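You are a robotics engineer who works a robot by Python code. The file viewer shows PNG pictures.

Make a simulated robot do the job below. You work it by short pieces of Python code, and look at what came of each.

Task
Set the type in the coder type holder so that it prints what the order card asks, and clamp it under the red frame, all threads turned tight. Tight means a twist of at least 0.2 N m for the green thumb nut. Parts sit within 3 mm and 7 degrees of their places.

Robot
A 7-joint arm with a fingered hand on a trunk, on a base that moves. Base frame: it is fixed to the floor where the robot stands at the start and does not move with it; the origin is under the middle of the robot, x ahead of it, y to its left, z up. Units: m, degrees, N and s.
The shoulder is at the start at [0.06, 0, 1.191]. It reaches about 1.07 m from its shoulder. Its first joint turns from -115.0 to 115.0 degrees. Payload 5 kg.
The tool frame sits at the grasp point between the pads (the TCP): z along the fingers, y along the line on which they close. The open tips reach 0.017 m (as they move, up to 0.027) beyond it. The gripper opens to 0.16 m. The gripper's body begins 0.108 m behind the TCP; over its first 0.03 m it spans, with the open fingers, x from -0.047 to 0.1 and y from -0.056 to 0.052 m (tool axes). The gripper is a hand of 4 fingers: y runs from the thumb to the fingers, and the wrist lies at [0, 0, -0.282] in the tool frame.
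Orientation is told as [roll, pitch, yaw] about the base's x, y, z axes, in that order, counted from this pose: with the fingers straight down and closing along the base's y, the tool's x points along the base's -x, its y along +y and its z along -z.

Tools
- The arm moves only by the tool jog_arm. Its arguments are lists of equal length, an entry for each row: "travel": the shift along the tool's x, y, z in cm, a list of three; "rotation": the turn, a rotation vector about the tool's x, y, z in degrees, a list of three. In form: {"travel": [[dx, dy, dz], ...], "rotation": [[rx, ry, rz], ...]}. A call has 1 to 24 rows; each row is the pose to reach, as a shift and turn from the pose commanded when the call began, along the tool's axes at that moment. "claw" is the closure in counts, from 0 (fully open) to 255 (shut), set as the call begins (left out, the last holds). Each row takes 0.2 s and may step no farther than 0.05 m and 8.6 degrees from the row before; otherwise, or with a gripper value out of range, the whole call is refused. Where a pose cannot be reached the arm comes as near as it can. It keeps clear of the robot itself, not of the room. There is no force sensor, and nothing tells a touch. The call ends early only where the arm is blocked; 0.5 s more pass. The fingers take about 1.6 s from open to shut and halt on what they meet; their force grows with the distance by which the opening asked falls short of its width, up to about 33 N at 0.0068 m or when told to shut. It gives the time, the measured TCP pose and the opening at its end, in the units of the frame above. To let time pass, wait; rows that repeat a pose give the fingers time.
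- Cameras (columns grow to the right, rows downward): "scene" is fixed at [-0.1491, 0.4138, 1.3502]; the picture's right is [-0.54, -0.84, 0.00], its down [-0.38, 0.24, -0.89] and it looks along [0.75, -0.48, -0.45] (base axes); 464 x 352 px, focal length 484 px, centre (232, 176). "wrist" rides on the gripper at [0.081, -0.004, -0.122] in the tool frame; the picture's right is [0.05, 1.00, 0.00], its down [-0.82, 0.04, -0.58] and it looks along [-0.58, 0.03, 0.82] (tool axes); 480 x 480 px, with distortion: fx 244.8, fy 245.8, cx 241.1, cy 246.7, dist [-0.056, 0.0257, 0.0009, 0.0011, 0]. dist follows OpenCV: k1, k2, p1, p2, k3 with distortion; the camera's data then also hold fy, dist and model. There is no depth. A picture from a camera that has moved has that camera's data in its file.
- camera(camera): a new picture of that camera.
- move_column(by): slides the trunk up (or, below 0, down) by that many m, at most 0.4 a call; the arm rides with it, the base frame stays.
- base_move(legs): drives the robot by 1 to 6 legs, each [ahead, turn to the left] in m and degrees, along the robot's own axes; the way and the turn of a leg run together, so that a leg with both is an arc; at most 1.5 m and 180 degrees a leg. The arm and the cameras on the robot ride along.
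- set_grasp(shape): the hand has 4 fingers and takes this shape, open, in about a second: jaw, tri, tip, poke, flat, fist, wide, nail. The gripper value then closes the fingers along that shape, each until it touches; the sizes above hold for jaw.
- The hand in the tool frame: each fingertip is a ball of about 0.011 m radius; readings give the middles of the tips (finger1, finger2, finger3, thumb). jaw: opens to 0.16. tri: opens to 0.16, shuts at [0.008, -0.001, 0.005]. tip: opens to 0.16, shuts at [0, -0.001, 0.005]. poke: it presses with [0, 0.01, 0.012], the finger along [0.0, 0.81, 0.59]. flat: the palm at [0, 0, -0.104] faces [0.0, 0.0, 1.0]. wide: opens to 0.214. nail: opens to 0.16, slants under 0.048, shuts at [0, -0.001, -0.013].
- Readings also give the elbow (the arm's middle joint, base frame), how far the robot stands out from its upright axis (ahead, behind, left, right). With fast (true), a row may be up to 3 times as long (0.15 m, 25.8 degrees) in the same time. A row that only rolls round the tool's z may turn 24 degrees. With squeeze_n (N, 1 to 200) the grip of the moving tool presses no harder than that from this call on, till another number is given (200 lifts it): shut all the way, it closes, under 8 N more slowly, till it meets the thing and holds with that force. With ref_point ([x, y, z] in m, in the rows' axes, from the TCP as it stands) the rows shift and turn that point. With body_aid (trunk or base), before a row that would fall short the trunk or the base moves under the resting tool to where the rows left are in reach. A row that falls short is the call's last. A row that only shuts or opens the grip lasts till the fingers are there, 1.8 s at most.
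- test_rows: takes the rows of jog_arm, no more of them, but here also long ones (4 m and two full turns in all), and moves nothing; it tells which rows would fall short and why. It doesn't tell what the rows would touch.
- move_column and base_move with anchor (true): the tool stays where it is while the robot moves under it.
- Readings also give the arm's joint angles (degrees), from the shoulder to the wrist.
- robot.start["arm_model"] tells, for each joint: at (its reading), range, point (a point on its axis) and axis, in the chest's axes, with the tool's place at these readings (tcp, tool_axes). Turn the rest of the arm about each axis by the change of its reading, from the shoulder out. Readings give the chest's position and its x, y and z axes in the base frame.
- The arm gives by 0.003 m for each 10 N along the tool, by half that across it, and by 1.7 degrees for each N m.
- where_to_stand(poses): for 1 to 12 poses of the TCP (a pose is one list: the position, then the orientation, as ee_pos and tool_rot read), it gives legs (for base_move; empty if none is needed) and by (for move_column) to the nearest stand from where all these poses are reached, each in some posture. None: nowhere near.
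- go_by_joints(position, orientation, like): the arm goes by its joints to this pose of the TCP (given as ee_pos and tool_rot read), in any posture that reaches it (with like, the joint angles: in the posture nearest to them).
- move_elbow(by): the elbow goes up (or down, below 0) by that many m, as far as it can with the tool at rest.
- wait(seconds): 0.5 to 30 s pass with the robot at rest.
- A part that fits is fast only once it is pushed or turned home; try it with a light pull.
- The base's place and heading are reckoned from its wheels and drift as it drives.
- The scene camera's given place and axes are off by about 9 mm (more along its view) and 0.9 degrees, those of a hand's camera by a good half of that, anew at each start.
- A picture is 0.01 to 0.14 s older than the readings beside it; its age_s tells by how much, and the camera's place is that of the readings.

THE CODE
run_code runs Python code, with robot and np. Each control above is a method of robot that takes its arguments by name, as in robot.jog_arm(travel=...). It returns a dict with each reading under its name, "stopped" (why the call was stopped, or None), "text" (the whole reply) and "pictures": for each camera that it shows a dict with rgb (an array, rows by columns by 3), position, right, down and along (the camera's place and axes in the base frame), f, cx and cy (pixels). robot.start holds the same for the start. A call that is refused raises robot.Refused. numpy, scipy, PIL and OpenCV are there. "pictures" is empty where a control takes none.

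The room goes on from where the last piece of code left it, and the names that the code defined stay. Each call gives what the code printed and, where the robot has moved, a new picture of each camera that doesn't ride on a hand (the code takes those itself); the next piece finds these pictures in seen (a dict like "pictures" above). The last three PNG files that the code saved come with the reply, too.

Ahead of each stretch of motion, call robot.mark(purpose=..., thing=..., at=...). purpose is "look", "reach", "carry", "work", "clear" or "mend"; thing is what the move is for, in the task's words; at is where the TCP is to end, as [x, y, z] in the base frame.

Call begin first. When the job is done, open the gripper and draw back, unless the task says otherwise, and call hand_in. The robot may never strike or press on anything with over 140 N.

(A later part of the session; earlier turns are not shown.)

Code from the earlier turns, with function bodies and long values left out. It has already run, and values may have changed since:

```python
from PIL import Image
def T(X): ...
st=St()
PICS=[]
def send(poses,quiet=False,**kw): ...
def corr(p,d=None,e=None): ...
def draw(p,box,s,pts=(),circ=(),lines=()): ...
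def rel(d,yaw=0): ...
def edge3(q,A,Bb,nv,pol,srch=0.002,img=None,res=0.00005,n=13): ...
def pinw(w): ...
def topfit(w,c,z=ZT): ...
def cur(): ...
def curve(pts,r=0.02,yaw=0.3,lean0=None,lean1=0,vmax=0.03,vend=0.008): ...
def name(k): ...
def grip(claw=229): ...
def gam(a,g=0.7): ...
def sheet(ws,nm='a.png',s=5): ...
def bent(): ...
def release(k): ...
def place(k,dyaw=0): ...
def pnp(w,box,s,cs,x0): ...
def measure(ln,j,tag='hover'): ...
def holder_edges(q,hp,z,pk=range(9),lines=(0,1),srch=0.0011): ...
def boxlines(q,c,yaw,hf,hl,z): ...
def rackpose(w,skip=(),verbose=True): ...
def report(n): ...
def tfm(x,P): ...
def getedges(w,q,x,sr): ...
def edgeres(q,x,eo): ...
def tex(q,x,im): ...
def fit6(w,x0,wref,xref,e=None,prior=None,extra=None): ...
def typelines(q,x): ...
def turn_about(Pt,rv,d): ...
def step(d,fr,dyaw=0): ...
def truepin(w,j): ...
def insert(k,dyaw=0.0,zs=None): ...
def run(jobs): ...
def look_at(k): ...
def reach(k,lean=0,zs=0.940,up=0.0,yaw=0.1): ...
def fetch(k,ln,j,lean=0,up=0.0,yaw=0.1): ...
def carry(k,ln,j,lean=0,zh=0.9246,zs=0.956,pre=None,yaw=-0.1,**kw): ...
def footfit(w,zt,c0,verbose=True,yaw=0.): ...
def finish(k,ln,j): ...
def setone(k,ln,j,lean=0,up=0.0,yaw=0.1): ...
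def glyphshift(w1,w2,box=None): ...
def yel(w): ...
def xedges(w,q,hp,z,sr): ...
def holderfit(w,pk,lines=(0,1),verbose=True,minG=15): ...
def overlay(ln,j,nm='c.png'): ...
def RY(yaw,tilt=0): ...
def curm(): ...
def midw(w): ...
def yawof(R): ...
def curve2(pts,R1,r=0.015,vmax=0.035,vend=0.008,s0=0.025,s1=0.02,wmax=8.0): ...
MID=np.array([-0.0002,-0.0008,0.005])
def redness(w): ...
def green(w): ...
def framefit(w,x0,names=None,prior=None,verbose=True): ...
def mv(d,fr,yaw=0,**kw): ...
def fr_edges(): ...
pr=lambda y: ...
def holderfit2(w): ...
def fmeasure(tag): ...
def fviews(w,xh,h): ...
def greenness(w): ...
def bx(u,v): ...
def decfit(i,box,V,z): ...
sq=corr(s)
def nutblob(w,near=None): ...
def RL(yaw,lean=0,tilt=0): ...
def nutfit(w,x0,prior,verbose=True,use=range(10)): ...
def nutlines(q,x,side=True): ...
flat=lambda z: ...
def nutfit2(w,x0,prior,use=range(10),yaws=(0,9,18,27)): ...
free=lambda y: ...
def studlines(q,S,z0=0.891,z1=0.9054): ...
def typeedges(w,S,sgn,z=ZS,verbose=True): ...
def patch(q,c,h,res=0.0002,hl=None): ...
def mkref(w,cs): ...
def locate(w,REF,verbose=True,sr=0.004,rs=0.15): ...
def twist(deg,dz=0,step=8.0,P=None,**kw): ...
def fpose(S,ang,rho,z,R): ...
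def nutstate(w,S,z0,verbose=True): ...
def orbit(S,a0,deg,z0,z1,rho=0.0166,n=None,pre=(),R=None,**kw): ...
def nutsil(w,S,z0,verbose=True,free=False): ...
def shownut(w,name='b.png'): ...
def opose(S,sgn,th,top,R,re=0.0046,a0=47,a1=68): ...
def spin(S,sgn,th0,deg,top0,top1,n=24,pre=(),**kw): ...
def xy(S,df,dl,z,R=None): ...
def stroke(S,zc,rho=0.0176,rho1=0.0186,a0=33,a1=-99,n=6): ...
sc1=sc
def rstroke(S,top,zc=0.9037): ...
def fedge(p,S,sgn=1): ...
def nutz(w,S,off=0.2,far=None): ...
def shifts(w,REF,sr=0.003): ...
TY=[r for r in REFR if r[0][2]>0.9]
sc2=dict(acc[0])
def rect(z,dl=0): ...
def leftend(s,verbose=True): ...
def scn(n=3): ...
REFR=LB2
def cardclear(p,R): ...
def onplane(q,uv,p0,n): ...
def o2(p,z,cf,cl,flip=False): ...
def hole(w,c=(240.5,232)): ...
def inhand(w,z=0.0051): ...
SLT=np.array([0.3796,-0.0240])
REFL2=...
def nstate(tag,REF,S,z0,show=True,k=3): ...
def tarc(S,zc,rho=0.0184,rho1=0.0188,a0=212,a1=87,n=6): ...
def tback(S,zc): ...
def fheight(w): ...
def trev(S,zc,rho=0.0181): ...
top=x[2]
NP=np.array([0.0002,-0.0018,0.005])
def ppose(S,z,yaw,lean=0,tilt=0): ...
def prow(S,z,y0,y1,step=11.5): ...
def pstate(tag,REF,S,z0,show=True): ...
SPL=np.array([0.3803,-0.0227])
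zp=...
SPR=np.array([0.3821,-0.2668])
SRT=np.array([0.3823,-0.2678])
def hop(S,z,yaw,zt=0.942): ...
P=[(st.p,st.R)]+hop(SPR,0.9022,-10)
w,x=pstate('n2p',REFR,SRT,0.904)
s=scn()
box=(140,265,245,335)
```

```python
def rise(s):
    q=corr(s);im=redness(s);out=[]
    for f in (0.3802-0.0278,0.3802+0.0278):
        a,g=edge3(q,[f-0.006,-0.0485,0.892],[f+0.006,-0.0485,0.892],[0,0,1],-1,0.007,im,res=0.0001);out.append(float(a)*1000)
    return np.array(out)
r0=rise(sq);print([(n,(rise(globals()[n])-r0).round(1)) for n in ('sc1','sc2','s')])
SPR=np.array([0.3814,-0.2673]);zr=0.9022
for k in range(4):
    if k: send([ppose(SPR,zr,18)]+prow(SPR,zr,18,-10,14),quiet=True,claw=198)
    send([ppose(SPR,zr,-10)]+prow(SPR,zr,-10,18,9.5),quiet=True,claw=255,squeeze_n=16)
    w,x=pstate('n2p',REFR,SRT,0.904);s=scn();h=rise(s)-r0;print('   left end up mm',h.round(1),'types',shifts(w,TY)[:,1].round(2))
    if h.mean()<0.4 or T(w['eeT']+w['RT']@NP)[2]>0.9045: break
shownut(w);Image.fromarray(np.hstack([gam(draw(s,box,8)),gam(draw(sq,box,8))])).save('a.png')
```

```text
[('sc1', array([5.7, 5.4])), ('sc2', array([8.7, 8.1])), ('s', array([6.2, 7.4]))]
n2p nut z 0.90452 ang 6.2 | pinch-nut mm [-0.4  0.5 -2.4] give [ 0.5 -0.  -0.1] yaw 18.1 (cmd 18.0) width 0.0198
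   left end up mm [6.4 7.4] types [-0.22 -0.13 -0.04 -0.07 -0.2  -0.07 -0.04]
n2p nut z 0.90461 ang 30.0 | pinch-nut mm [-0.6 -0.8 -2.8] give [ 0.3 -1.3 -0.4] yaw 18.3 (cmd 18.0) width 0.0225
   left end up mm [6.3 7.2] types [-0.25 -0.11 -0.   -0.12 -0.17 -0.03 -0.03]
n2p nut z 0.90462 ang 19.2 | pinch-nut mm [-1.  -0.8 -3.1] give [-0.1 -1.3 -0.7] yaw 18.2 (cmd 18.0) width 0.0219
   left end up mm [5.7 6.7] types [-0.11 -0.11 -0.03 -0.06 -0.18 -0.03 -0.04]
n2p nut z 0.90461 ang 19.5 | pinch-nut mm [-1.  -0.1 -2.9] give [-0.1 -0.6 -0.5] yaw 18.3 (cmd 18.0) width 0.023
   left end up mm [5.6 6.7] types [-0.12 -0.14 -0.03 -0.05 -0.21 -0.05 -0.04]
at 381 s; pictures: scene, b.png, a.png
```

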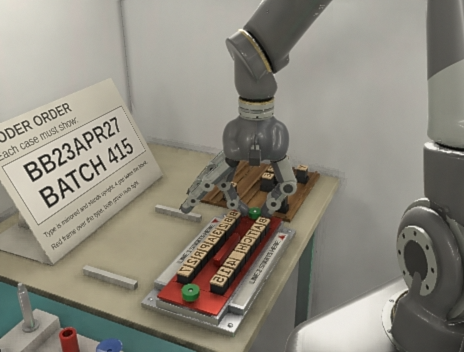

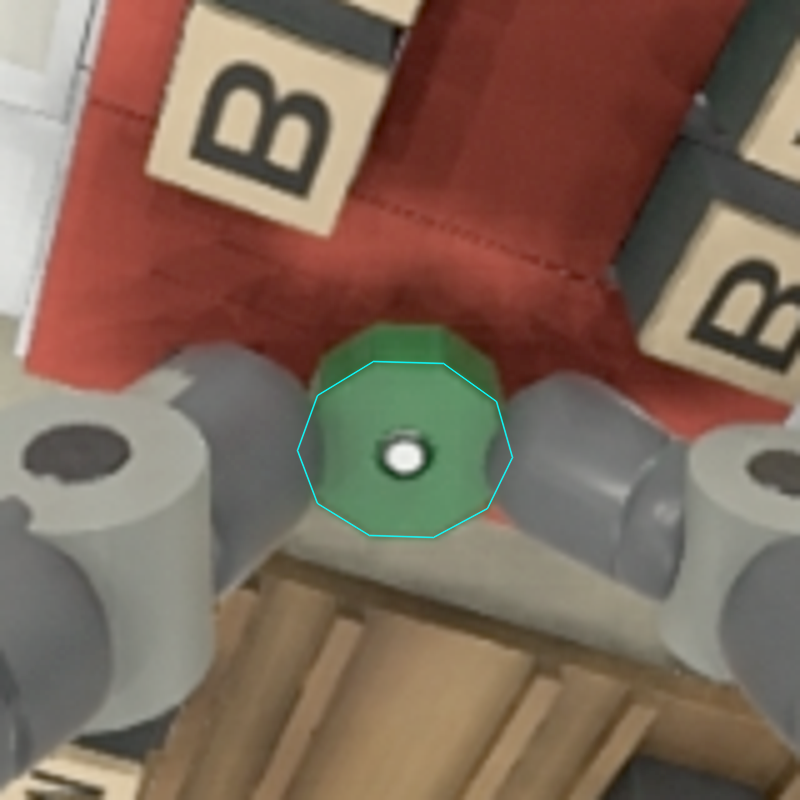

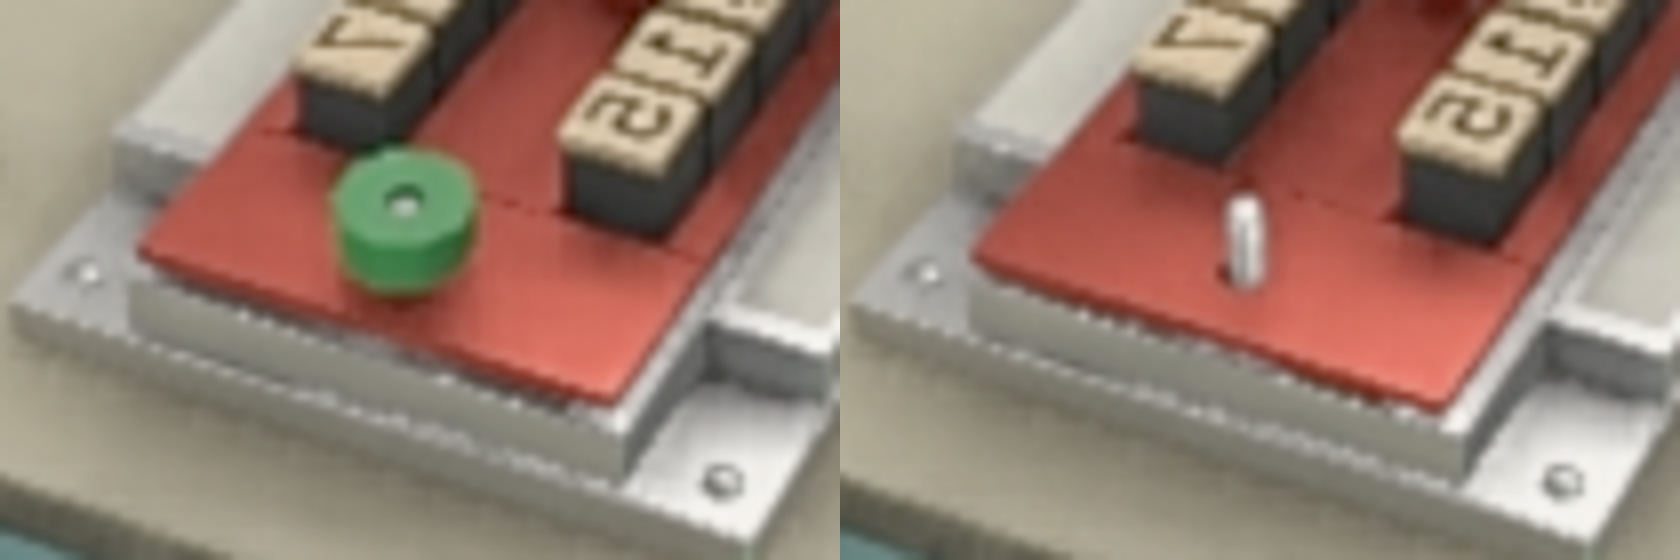

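```python
r=send([ppose(SPR,zr,18),ppose(SPR,zr+0.003,14),ppose(SPR,zr+0.006,8)],quiet=True,claw=196)
w,x=pstate('n2p',REFR,SRT,0.904);s=scn(4);print(rise(s),rise(sq),rise(sc1),rise(sc2),shifts(w,TY)[:,1].round(2),fedge(w,SRT))
def prof(s,col=(216,220),rows=(286,300)):
    return redness(s)[rows[0]:rows[1],col[0]:col[1]].mean(1).round(0)
for n in ('sq','sc1','sc2','s'): print(n,prof(globals()[n]))
shownut(w);Image.fromarray(np.hstack([gam(draw(s,box,8)),gam(draw(sq,box,8))])).save('a.png')
```

```text
n2p nut z 0.90461 ang 19.6 | pinch-nut mm [-1.1  0.1  3.6] give [-0.2 -0.4  0. ] yaw 8.2 (cmd 8.0) width 0.0372
[-1.8 -1.1] [-6.9 -6.9] [-1.2 -1.5] [1.8 1.2] [-0.02 -0.17 -0.04  0.04 -0.24 -0.08   nan] [-282.2, -279.05, 335.2, 430.05]
sq [ 6.  2.  1.  0. -0.  0.  0.  4. 14. 34. 56. 73. 84. 92.]
sc1 [  7.   2.   0.   1.  -0.   0.   5.  17.  38.  59.  76.  87.  95. 103.]
sc2 [  6.   2.   0.   1.   3.  13.  35.  64.  86.  97. 101. 106. 111. 118.]
s [ 6.  3.  1.  1.  1.  1.  3. 12. 30. 52. 70. 82. 89. 96.]
at 383 s; pictures: scene, b.png, a.png
```

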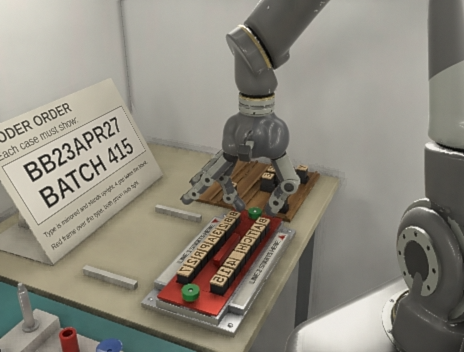

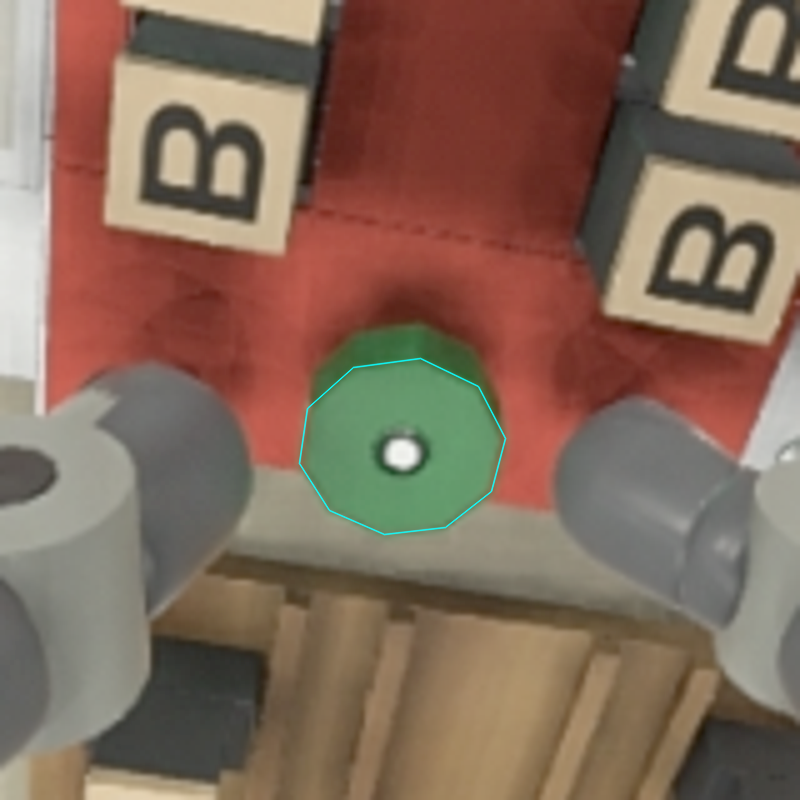

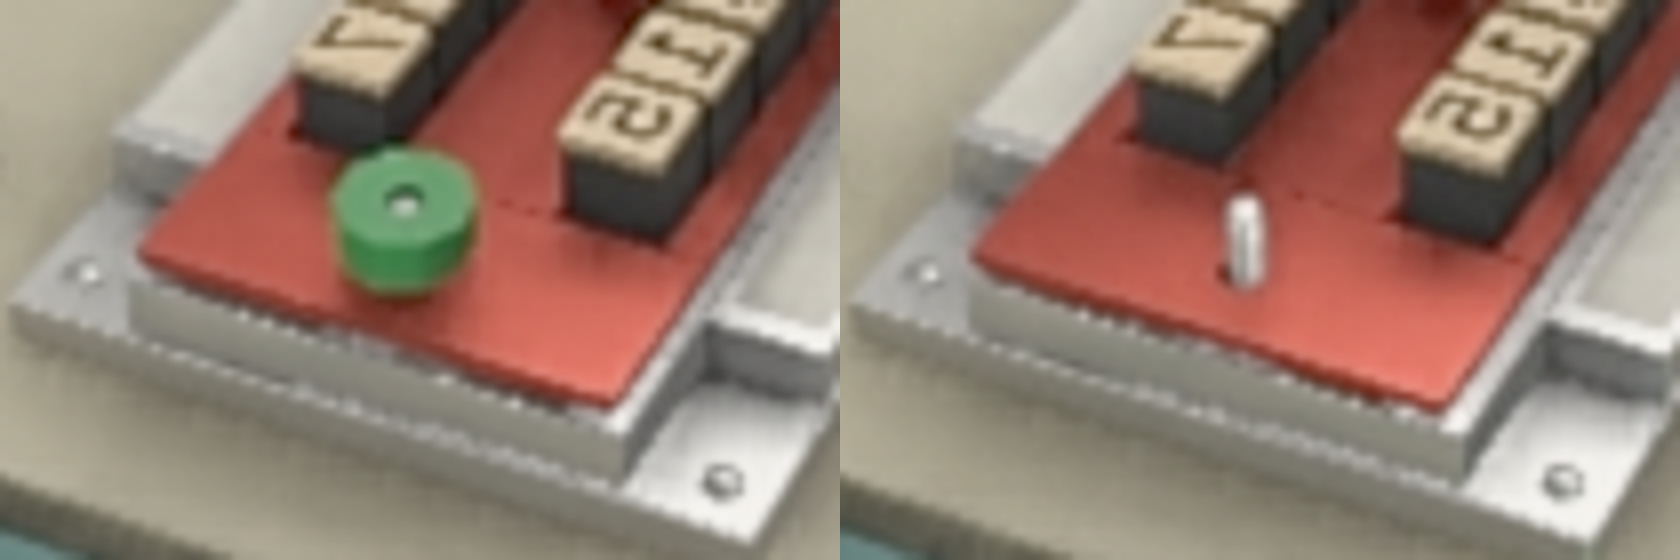

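```python
def lvl(s):
    out=[]
    for col,rows in (((216,220),(288,302)),((177,180),(277,290))):
        p=prof(s,col,rows);hi=p[-2:].mean();i=np.argmax((p>hi/2)&(np.arange(len(p))>3));out.append(i-(p[i]-hi/2)/(p[i]-p[i-1]))
    return np.array(out)
L0=lvl(sq);print([(n,((L0-lvl(globals()[n]))*1.85).round(1)) for n in ('sc1','sc2','s')])
SPR=np.array([0.3820,-0.2670]);zr=0.9029
send([ppose(SPR,0.9055,-2),ppose(SPR,zr,-10)],quiet=True)
w,x=pstate('n2p',REFR,SRT,0.904)
send([ppose(SPR,zr,-10)]+prow(SPR,zr,-10,18,9.5),quiet=True,claw=255,squeeze_n=14)
w,x=pstate('n2p',REFR,SRT,0.904);s=scn(4);print('   left end up mm',((L0-lvl(s))*1.85).round(1),'types',shifts(w,TY)[:,1].round(2))
shownut(w);Image.fromarray(np.hstack([gam(draw(s,box,8)),gam(draw(sq,box,8))])).save('a.png')
```

```text
[('sc1', array([1.7, 1.2])), ('sc2', array([5.3, 3.4])), ('s', array([1.3, 1. ]))]
Traceback (most recent call last):
  File "code145", line 9, in <module>
    send([ppose(SPR,0.9055,-2),ppose(SPR,zr,-10)],quiet=True)
    ~~~~^^^^^^^^^^^^^^^^^^^^^^^^^^^^^^^^^^^^^^^^^^^^^^^^^^^^^
  File "code5", line 18, in send
    r=robot.jog_arm(travel=tr,rotation=ro,**kw)
Refused: row 1 steps farther than a row can; nothing moved
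at 383 s; pictures: scene
```

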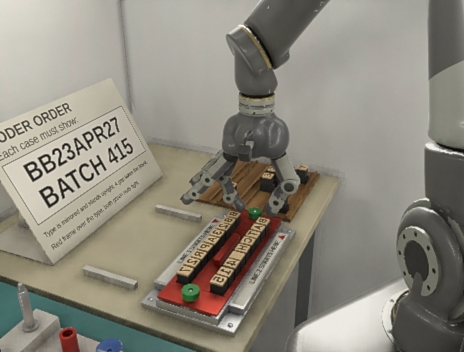

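```python
send([ppose(SPR,0.9065,2),ppose(SPR,0.9042,-4),ppose(SPR,zr,-10)],quiet=True)
w,x=pstate('n2p',REFR,SRT,0.904)
send([ppose(SPR,zr,-10)]+prow(SPR,zr,-10,18,9.5),quiet=True,claw=255,squeeze_n=14)
w,x=pstate('n2p',REFR,SRT,0.904);s=scn(4);print('   left end up mm',((L0-lvl(s))*1.85).round(1),'types',shifts(w,TY)[:,1].round(2))
shownut(w);Image.fromarray(np.hstack([gam(draw(s,box,8)),gam(draw(sq,box,8))])).save('a.png')
```

```text
n2p nut z 0.90450 ang 19.6 | pinch-nut mm [-0.5  0.4 -1.1] give [-0.2 -0.4  0.5] yaw -9.9 (cmd -10.0) width 0.0372
n2p nut z 0.90470 ang 11.3 | pinch-nut mm [-0.8  0.5 -1.5] give [-0.5 -0.3  0.3] yaw 18.2 (cmd 18.0) width 0.0215
   left end up mm [1.  0.6] types [ 0.04 -0.14 -0.03  0.05 -0.2  -0.03 -0.03]
at 386 s; pictures: scene, b.png, a.png
```

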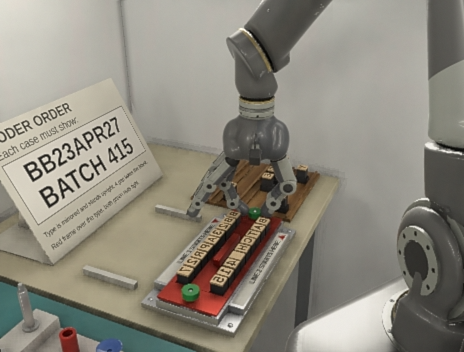

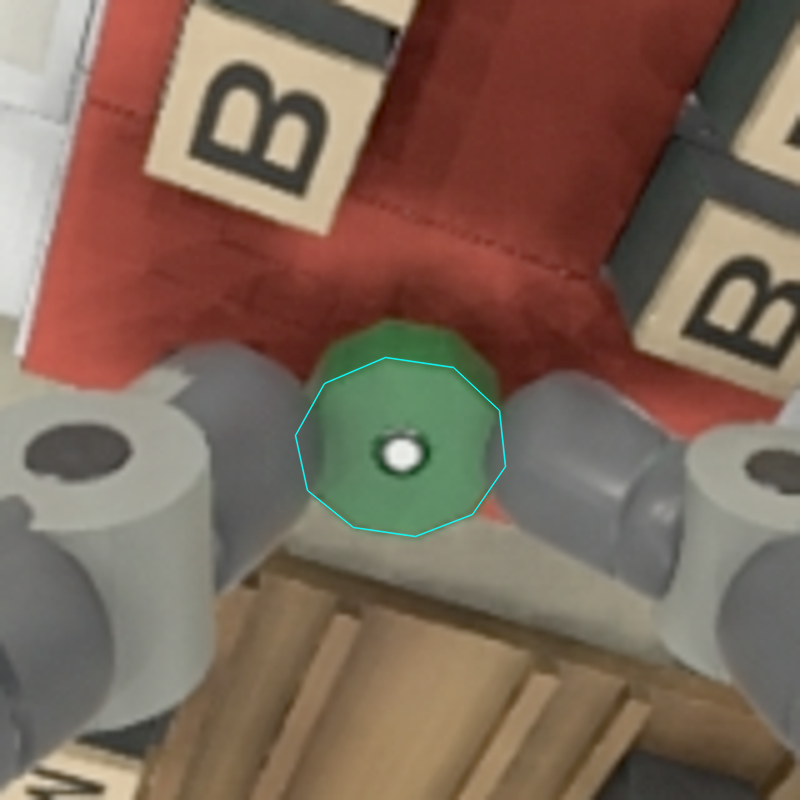

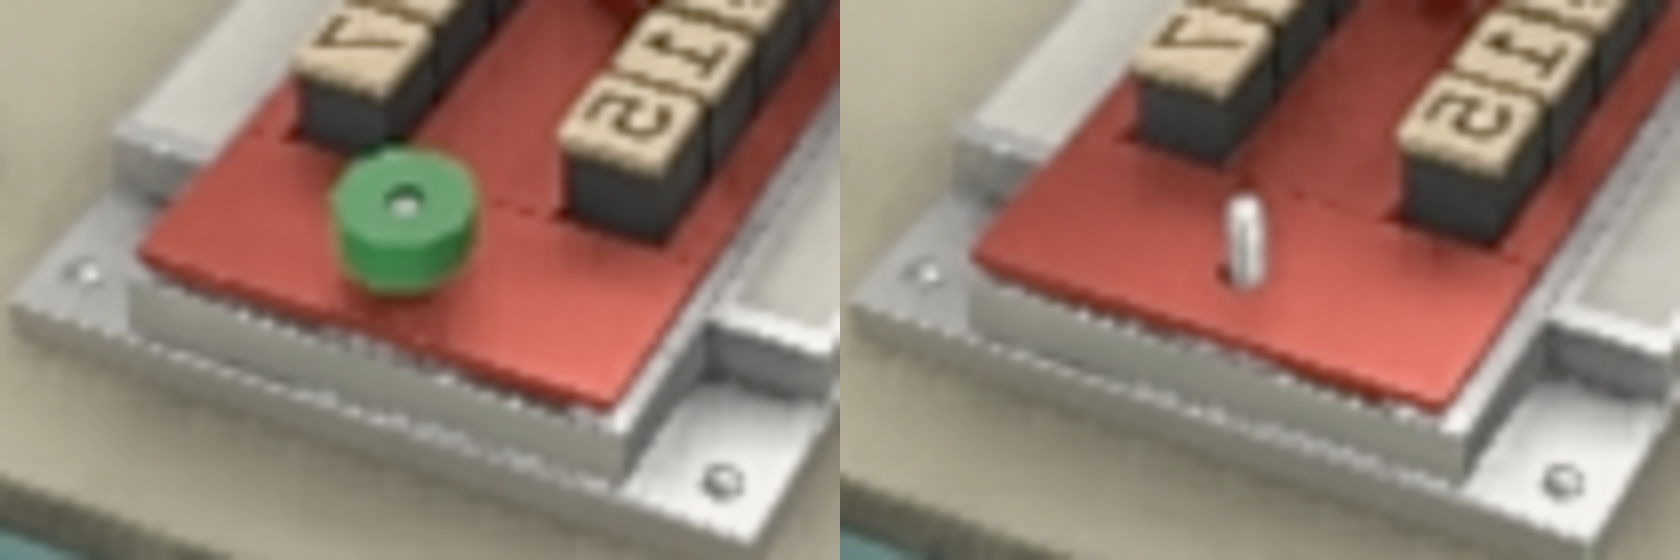

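```python
Rc=RL(-4,6,1.5);FT=np.array([0.0,-0.0424,0.0042]);SCL=np.array([0.3806,-0.0229])
zc=0.9075-0.0008
pe,Re=xy(SCL,-0.0258,-0.0108,zc);tg=T(pe+Re@MID);c=curm()
P=curve2([c,np.r_[c[:2],0.942],np.r_[tg[:2],0.942],tg],Re,r=0.018,vmax=0.04,vend=0.006,s0=0.03,s1=0.035)
print([T(p+R@MID).round(3).tolist() for p,R in P])
robot.mark(purpose='reach',thing='green thumb nut',at=pe.tolist())
send([(st.p,st.R)]+P[:5],quiet=True,claw=196)
r=send(P[5:],claw=160,squeeze_n=16)
w,x=nstate('n1k',REFL2,SLT,0.9075);top=x[2];print('   frame',fheight(w),r['fingertips'])
shownut(w)
```

```text
[[0.383, -0.267, 0.911], [0.383, -0.267, 0.923], [0.383, -0.26, 0.939], [0.385, -0.232, 0.942], [0.387, -0.192, 0.942], [0.39, -0.152, 0.942], [0.392, -0.112, 0.942], [0.394, -0.072, 0.942], [0.396, -0.043, 0.939], [0.396, -0.037, 0.923], [0.396, -0.037, 0.912], [0.396, -0.037, 0.907]]
t 390.5 T [ 0.3956 -0.0366  0.9111] cmd [ 0.397  -0.0362  0.912 ] rot [1.4, -6.0, -60.8] w 0.059 stop None
n1k nut z 0.90741 ang 22.0 | tip rho 0.0279 ang 202.2 above -0.0016 | hand give mm [-1.5 -1.4 -0.2] tip [ 0.0006 -0.042   0.0048]
   frame (0.8921, -6.95) [[0.03, 0.123, -0.0124], [0.0, 0.04, 0.006], [-0.0302, 0.1228, -0.013], [0.0006, -0.042, 0.0048]]
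at 391 s; pictures: scene, b.png
```

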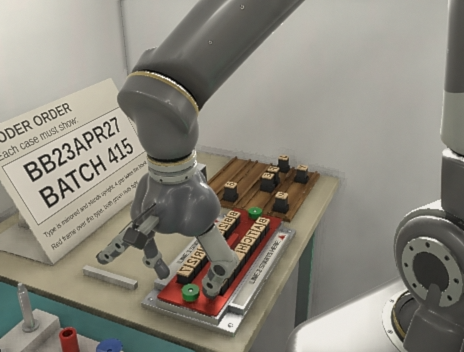

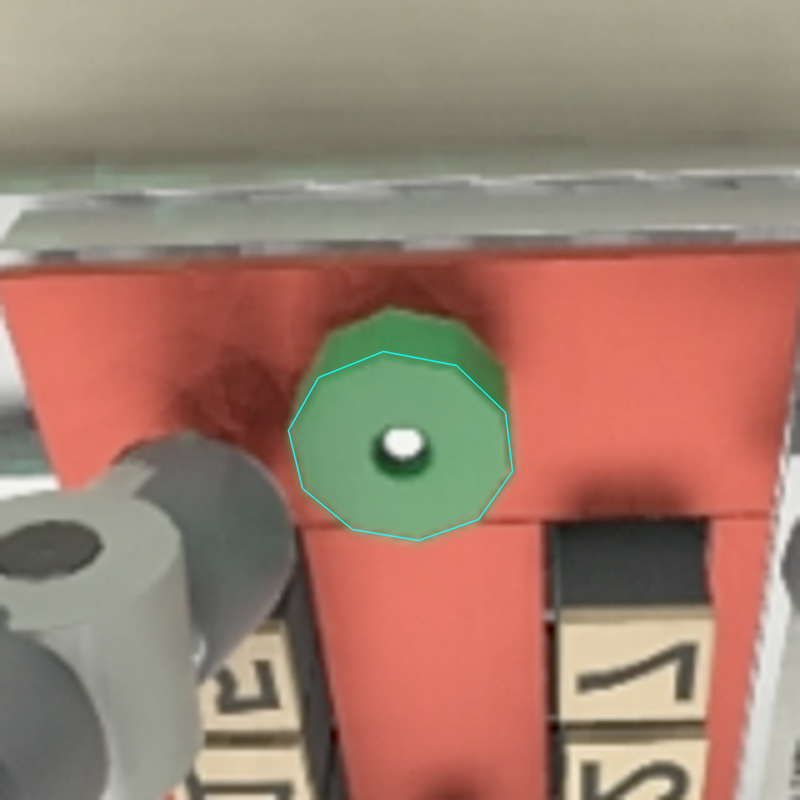

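```python
robot.mark(purpose='work',thing='green thumb nut',at=st.p.tolist())
SCL=np.array([0.3808,-0.0228])
for k in range(6):
    zc=max(top-0.0005,0.9056)
    r=send((tarc(SCL,zc,0.0183,0.0187)+tback(SCL,zc))*2,quiet=True)
    w,x=nstate('n1k',REFL2,SLT,top);d=top-x[2];top=x[2];print('   frame',fheight(w),'sank',round(d*1000,2))
    if r['stopped'] or d<0.00045 or top<0.9050: break
shownut(w)
```

```text
n1k nut z 0.90681 ang 9.5 | tip rho 0.0272 ang 204.0 above -0.0011 | hand give mm [-0.7 -2.  -0.6] tip [ 0.0006 -0.042   0.0048]
   frame (0.8921, -7.1) sank 0.6
n1k nut z 0.90598 ang 27.5 | tip rho 0.0269 ang 202.2 above -0.0003 | hand give mm [-0.7 -1.   0. ] tip [ 0.0006 -0.042   0.0048]
   frame (0.892, -6.9) sank 0.83
n1k nut z 0.90531 ang 5.0 | tip rho 0.0280 ang 201.1 above -0.0008 | hand give mm [-0.8 -0.8 -0.4] tip [ 0.0004 -0.0431  0.0048]
   frame (0.8917, -6.55) sank 0.68
n1k nut z 0.90483 ang 21.6 | tip rho 0.0266 ang 202.4 above -0.0004 | hand give mm [ 0.6 -0.9 -0.6] tip [ 0.0004 -0.0431  0.0048]
   frame (0.8914, -6.45) sank 0.48
at 410 s; pictures: scene, b.png
```

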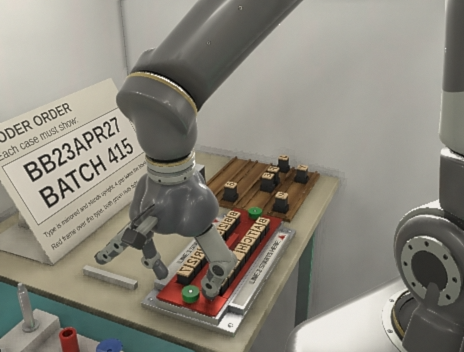

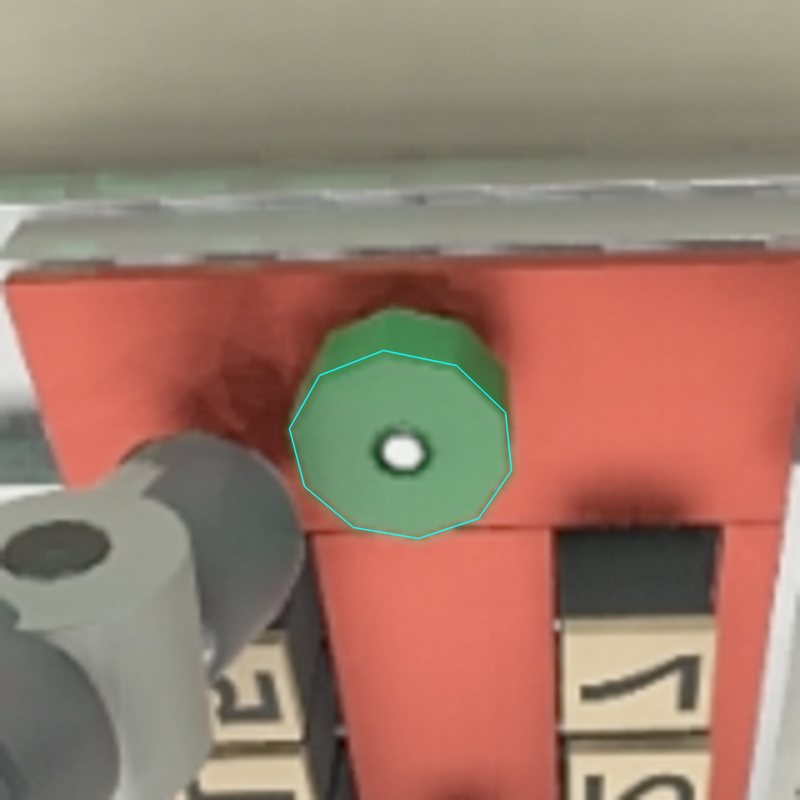

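```python
zc=0.9054
r=send(tarc(SCL,zc,0.0181,0.0186)+tback(SCL,zc),quiet=True)
w,x=nstate('n1k',REFL2,SLT,top);d=top-x[2];top=x[2];print('   frame',fheight(w),'sank',round(d*1000,2))
if d>0.0002:
    r=send(tarc(SCL,zc,0.0181,0.0186)+tback(SCL,zc),quiet=True)
    w,x=nstate('n1k',REFL2,SLT,top);d=top-x[2];top=x[2];print('   frame',fheight(w),'sank',round(d*1000,2))
shownut(w)
```

```text
n1k nut z 0.90483 ang 9.7 | tip rho 0.0269 ang 200.9 above 0.0023 | hand give mm [-0.7 -0.6  1.5] tip [ 0.0006 -0.0423  0.0039]
   frame (0.8914, -7.65) sank 0.0
at 413 s; pictures: scene, b.png
```

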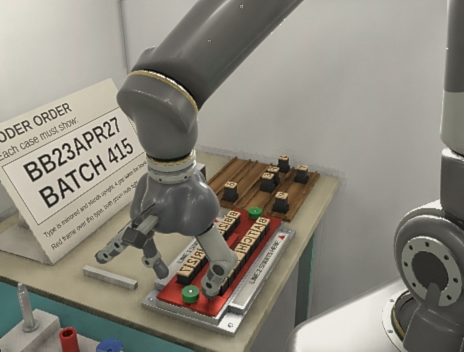

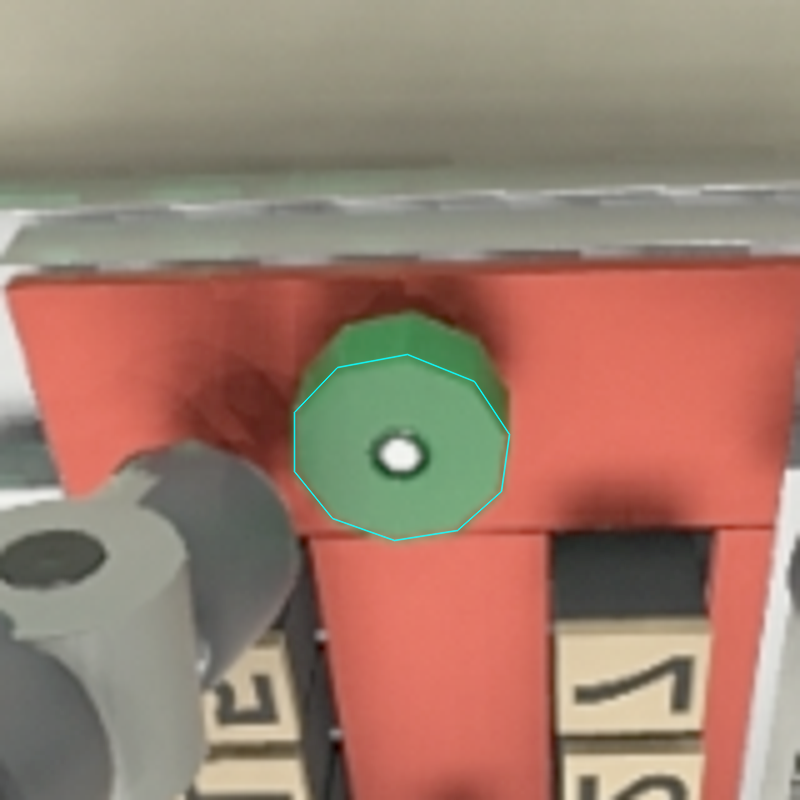

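```python
SPL=np.array([0.3803,-0.0232]);zp=0.9027
c=T(st.p+st.R@NP)
P=[ppose(c[:2]+(SPL-c[:2])*a,c[2]+(0.9045-c[2])*a,-4+4*a,6-3*a,1.5-0.75*a) for a in (0.35,0.75,1)]
send(P,quiet=True)
send([ppose(SPL,0.9038,6,1.2,0.3),ppose(SPL,0.903,11),ppose(SPL,zp,13)],quiet=True,claw=194)
w,x=pstate('n1p',REFL2,SLT,top)
def tighten(S,z,y0,y1,F,REF,ST,top,tag):
    a0=PICS[-1]['sil'][3]
    r=send([ppose(S,z,y0)]+prow(S,z,y0,y1,6.3)+[ppose(S,z,y1)],quiet=True,claw=255,squeeze_n=F)
    w,x=pstate(tag,REF,ST,top);print('   followed %.1f of %.0f at %d N'%((a0-x[3]+2)%36-2,y0-y1,F),r['fingertips'][1],r['fingertips'][3],r['tool_rot'],r['stopped'])
    return w,x
w,x=tighten(SPL,zp,13,-18,18,REFL2,SLT,top,'n1T')
shownut(w)
```

```text
n1p nut z 0.90491 ang 8.6 | pinch-nut mm [ 0.1  1.  -1.9] give [-0.6  0.2  0.3] yaw 13.2 (cmd 13.0) width 0.0348
n1T nut z 0.90503 ang 27.1 | pinch-nut mm [ 0.3  0.6 -2.4] give [-0.4 -0.2 -0.1] yaw -17.6 (cmd -18.0) width 0.0191
   followed 17.5 of 31 at 18 N [-0.0003, 0.0182, 0.0064] [0.0001, -0.0232, 0.0034] [-0.2, 0.1, -74.2] None
at 417 s; pictures: scene, b.png
```

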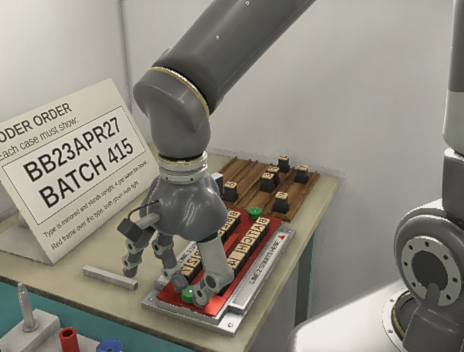

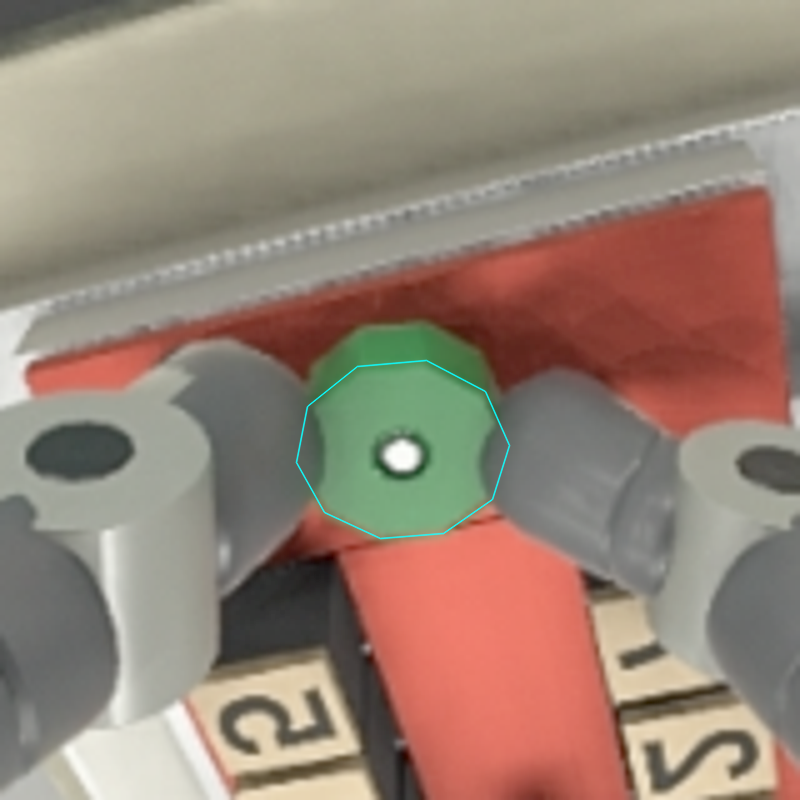

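```python
zp=0.9020;SPL=np.array([0.3802,-0.0236])
r=send([ppose(SPL,0.9027,-18)]+prow(SPL,zp,-18,13,10.5),quiet=True,claw=194)
w,x=pstate('n1p',REFL2,SLT,top);print(r['tool_rot'])
w,x=tighten(SPL,zp,13,-18,26,REFL2,SLT,top,'n1T')
shownut(w)
```

```text
n1p nut z 0.90500 ang 27.4 | pinch-nut mm [-0.3 -0.2 -2.8] give [-0.9 -0.6  0.2] yaw 13.0 (cmd 13.0) width 0.0382
[0.0, 0.0, -43.7]
n1T nut z 0.90490 ang 34.1 | pinch-nut mm [-0.2  0.1 -3.1] give [-0.8 -0.3 -0.2] yaw -17.8 (cmd -18.0) width 0.0214
   followed 29.4 of 31 at 26 N [-0.0001, 0.0186, 0.0051] [-0.0004, -0.0223, 0.0029] [-0.2, 0.0, -74.5] None
at 422 s; pictures: scene, b.png
```

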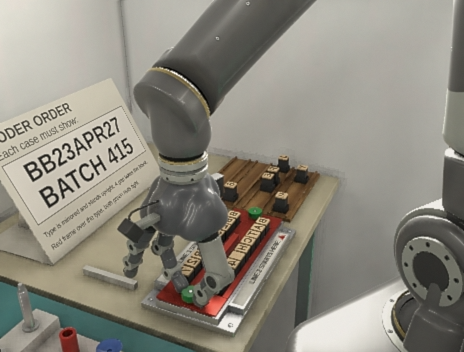

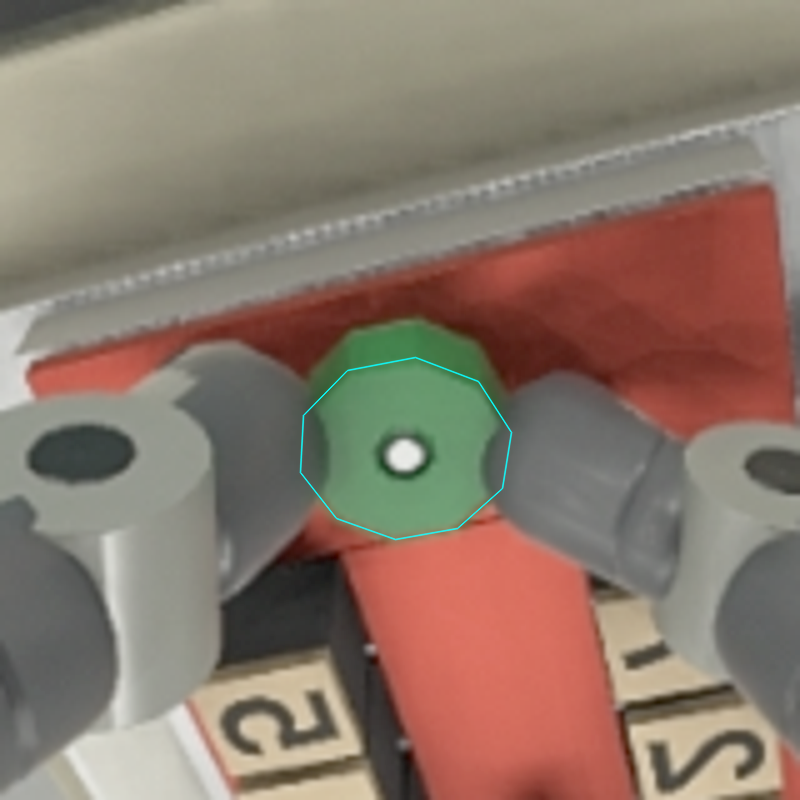

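```python
def regrip(S,z,y1,y0,REF,ST,top,tag):
    r=send([ppose(S,z,y1)]+prow(S,z,y1,y0,10.5),quiet=True,claw=194)
    return pstate(tag,REF,ST,top)
SPL=np.array([0.3804,-0.0235])
for k in range(3):
    w,x=regrip(SPL,zp,-18,13,REFL2,SLT,top,'n1p');a0=x[3]
    w,x=tighten(SPL,zp,13,-18,26,REFL2,SLT,top,'n1T')
    fol=(a0-x[3]+2)%36-2
    if fol<18 or T(w['eeT']+w['RT']@NP)[2]>0.9042: break
shownut(w)
s=scn(4);Image.fromarray(gam(draw(s,(200,175,310,255),9))).save('a.png')
```

```text
n1p nut z 0.90492 ang 32.6 | pinch-nut mm [-0.1  0.4 -2.3] give [-0.9 -0.1  0.6] yaw 13.4 (cmd 13.0) width 0.0388
n1T nut z 0.90495 ang 24.4 | pinch-nut mm [ 0.1  0.3 -2.8] give [-0.7 -0.2  0.2] yaw -17.8 (cmd -18.0) width 0.0197
   followed 8.2 of 31 at 26 N [-0.0002, 0.0177, 0.0059] [-0.0006, -0.0223, 0.0029] [0.0, 0.0, -74.6] None
at 427 s; pictures: scene, b.png, a.png
```

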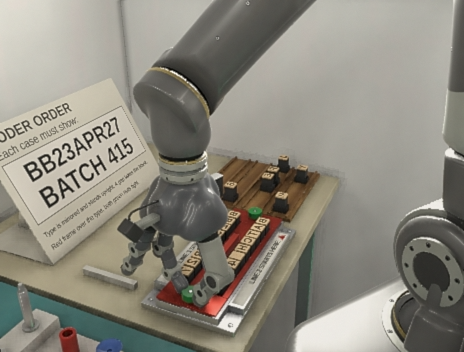

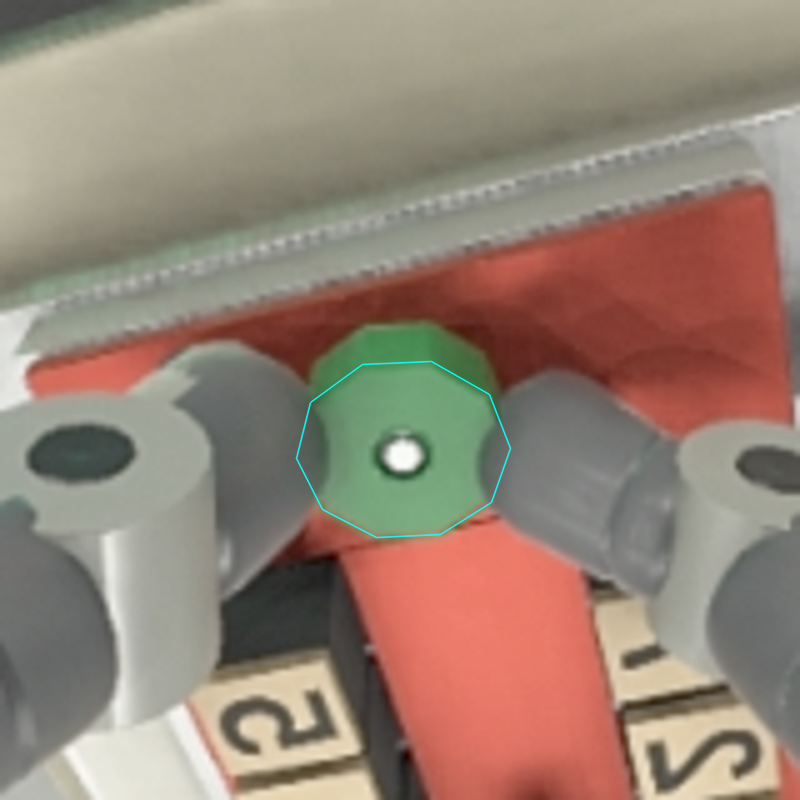

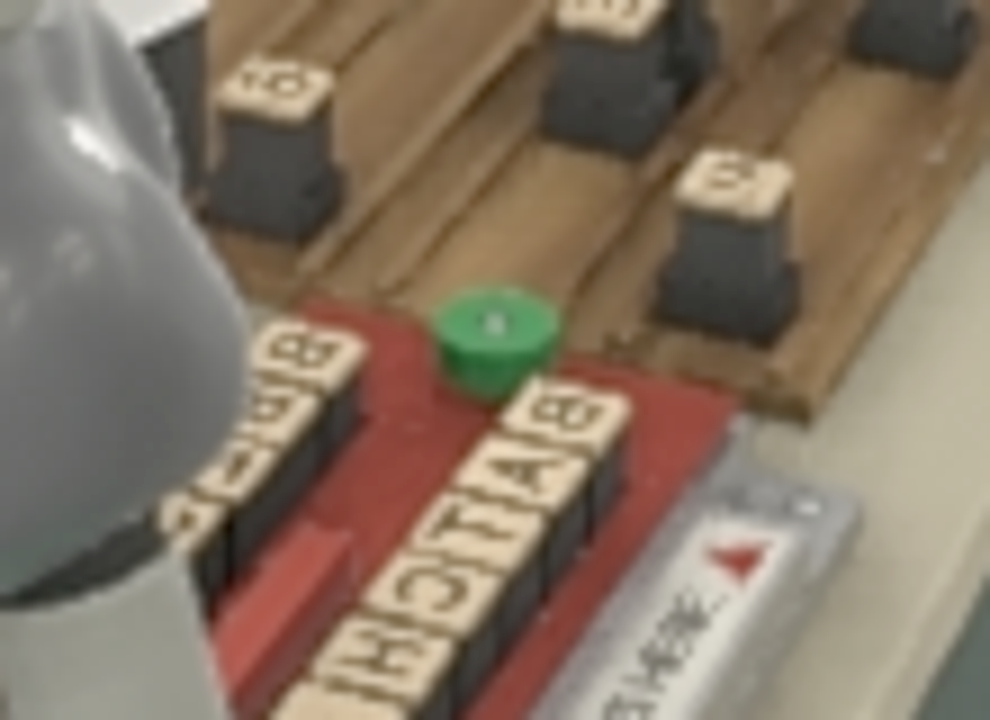

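```python
zp=0.9018
w,x=regrip(SPL,zp,-18,9,REFL2,SLT,top,'n1p');a0=x[3];print(st.last['tool_rot'],'free lag',round(st.last['tool_rot'][2]+56.7-9,2))
r=send([ppose(SPL,zp,9)]+prow(SPL,zp,9,-8,5.7),quiet=True,claw=255,squeeze_n=33)
w,x=pstate('n1T',REFL2,SLT,top);print('  followed %.1f lag by joints %.2f by picture %.2f'%((a0-x[3]+2)%36-2,r['tool_rot'][2]+56.7+8,w['yw']+8),r['fingertips'][1],r['fingertips'][3])
if T(w['eeT']+w['RT']@NP)[2]<0.9042:
    r=send(prow(SPL,zp,-8,-18,5),quiet=True)
    w,x=pstate('n1T',REFL2,SLT,top);print('  followed %.1f lag by joints %.2f by picture %.2f'%((a0-x[3]+2)%36-2,r['tool_rot'][2]+56.7+18,w['yw']+18),r['fingertips'][1],r['fingertips'][3])
shownut(w)
```

```text
n1p nut z 0.90484 ang 24.9 | pinch-nut mm [-0.9 -0.4 -2.2] give [-1.7 -0.9  0.8] yaw 9.3 (cmd 9.0) width 0.0405
[-0.1, -0.1, -47.2] free lag 0.5
n1T nut z 0.90488 ang 25.0 | pinch-nut mm [-1.2 -2.3 -3.1] give [-2.  -2.8 -0. ] yaw -7.9 (cmd -8.0) width 0.0208
  followed -0.1 lag by joints 0.10 by picture 0.08 [0.0001, 0.0181, 0.005] [0.0007, -0.0221, 0.0026]
n1T nut z 0.90493 ang 23.2 | pinch-nut mm [-1.  -1.4 -2.9] give [-1.8 -1.9  0.2] yaw -17.3 (cmd -18.0) width 0.0212
  followed 1.7 lag by joints 0.60 by picture 0.68 [0.0001, 0.0181, 0.005] [0.0007, -0.0221, 0.0026]
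at 432 s; pictures: scene, b.png
```

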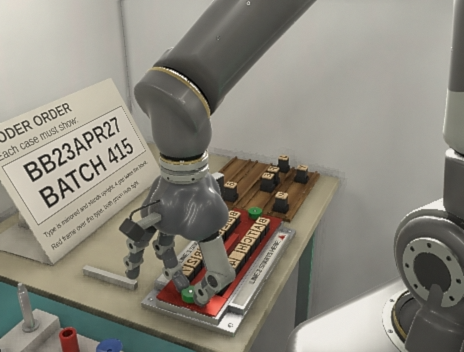

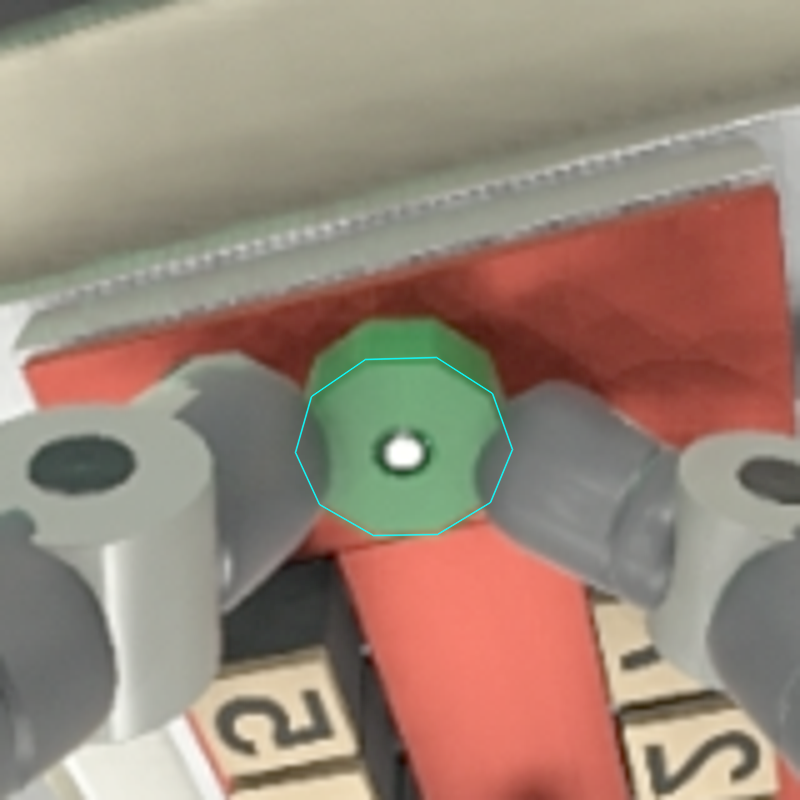

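```python
SPR=np.array([0.3822,-0.2672]);zr=0.9018
P=[(st.p,st.R)]+hop(SPR,zr,17)
robot.mark(purpose='reach',thing='green thumb nut',at=P[-1][0].tolist())
r=send(P,claw=196)
w,x=pstate('n2p',REFR,SRT,0.9046);print(st.last['fingertips'],shifts(w,TY)[:,1].round(2))
s=scn(4);print('left end up mm',((L0-lvl(s))*1.85).round(1))
shownut(w);Image.fromarray(np.hstack([gam(draw(s,box,8)),gam(draw(sq,box,8))])).save('a.png')
```

```text
t 436.1 T [ 0.383  -0.2666  0.9063] cmd [ 0.384  -0.2669  0.9068] rot [0.2, -0.1, -39.8] w 0.0389 stop None
n2p nut z 0.90475 ang 11.2 | pinch-nut mm [-0.7  0.6 -3.2] give [-0.6  0.  -0.3] yaw 17.0 (cmd 17.0) width 0.0389
[[0.0302, 0.1245, -0.0149], [0.0004, 0.0296, 0.0063], [-0.0298, 0.1253, -0.0148], [0.0, -0.0308, 0.0044]] [ 0.25 -0.03 -0.03  0.09 -0.26 -0.09 -0.1 ]
left end up mm [-0.2  0. ]
at 436 s; pictures: scene, b.png, a.png
```

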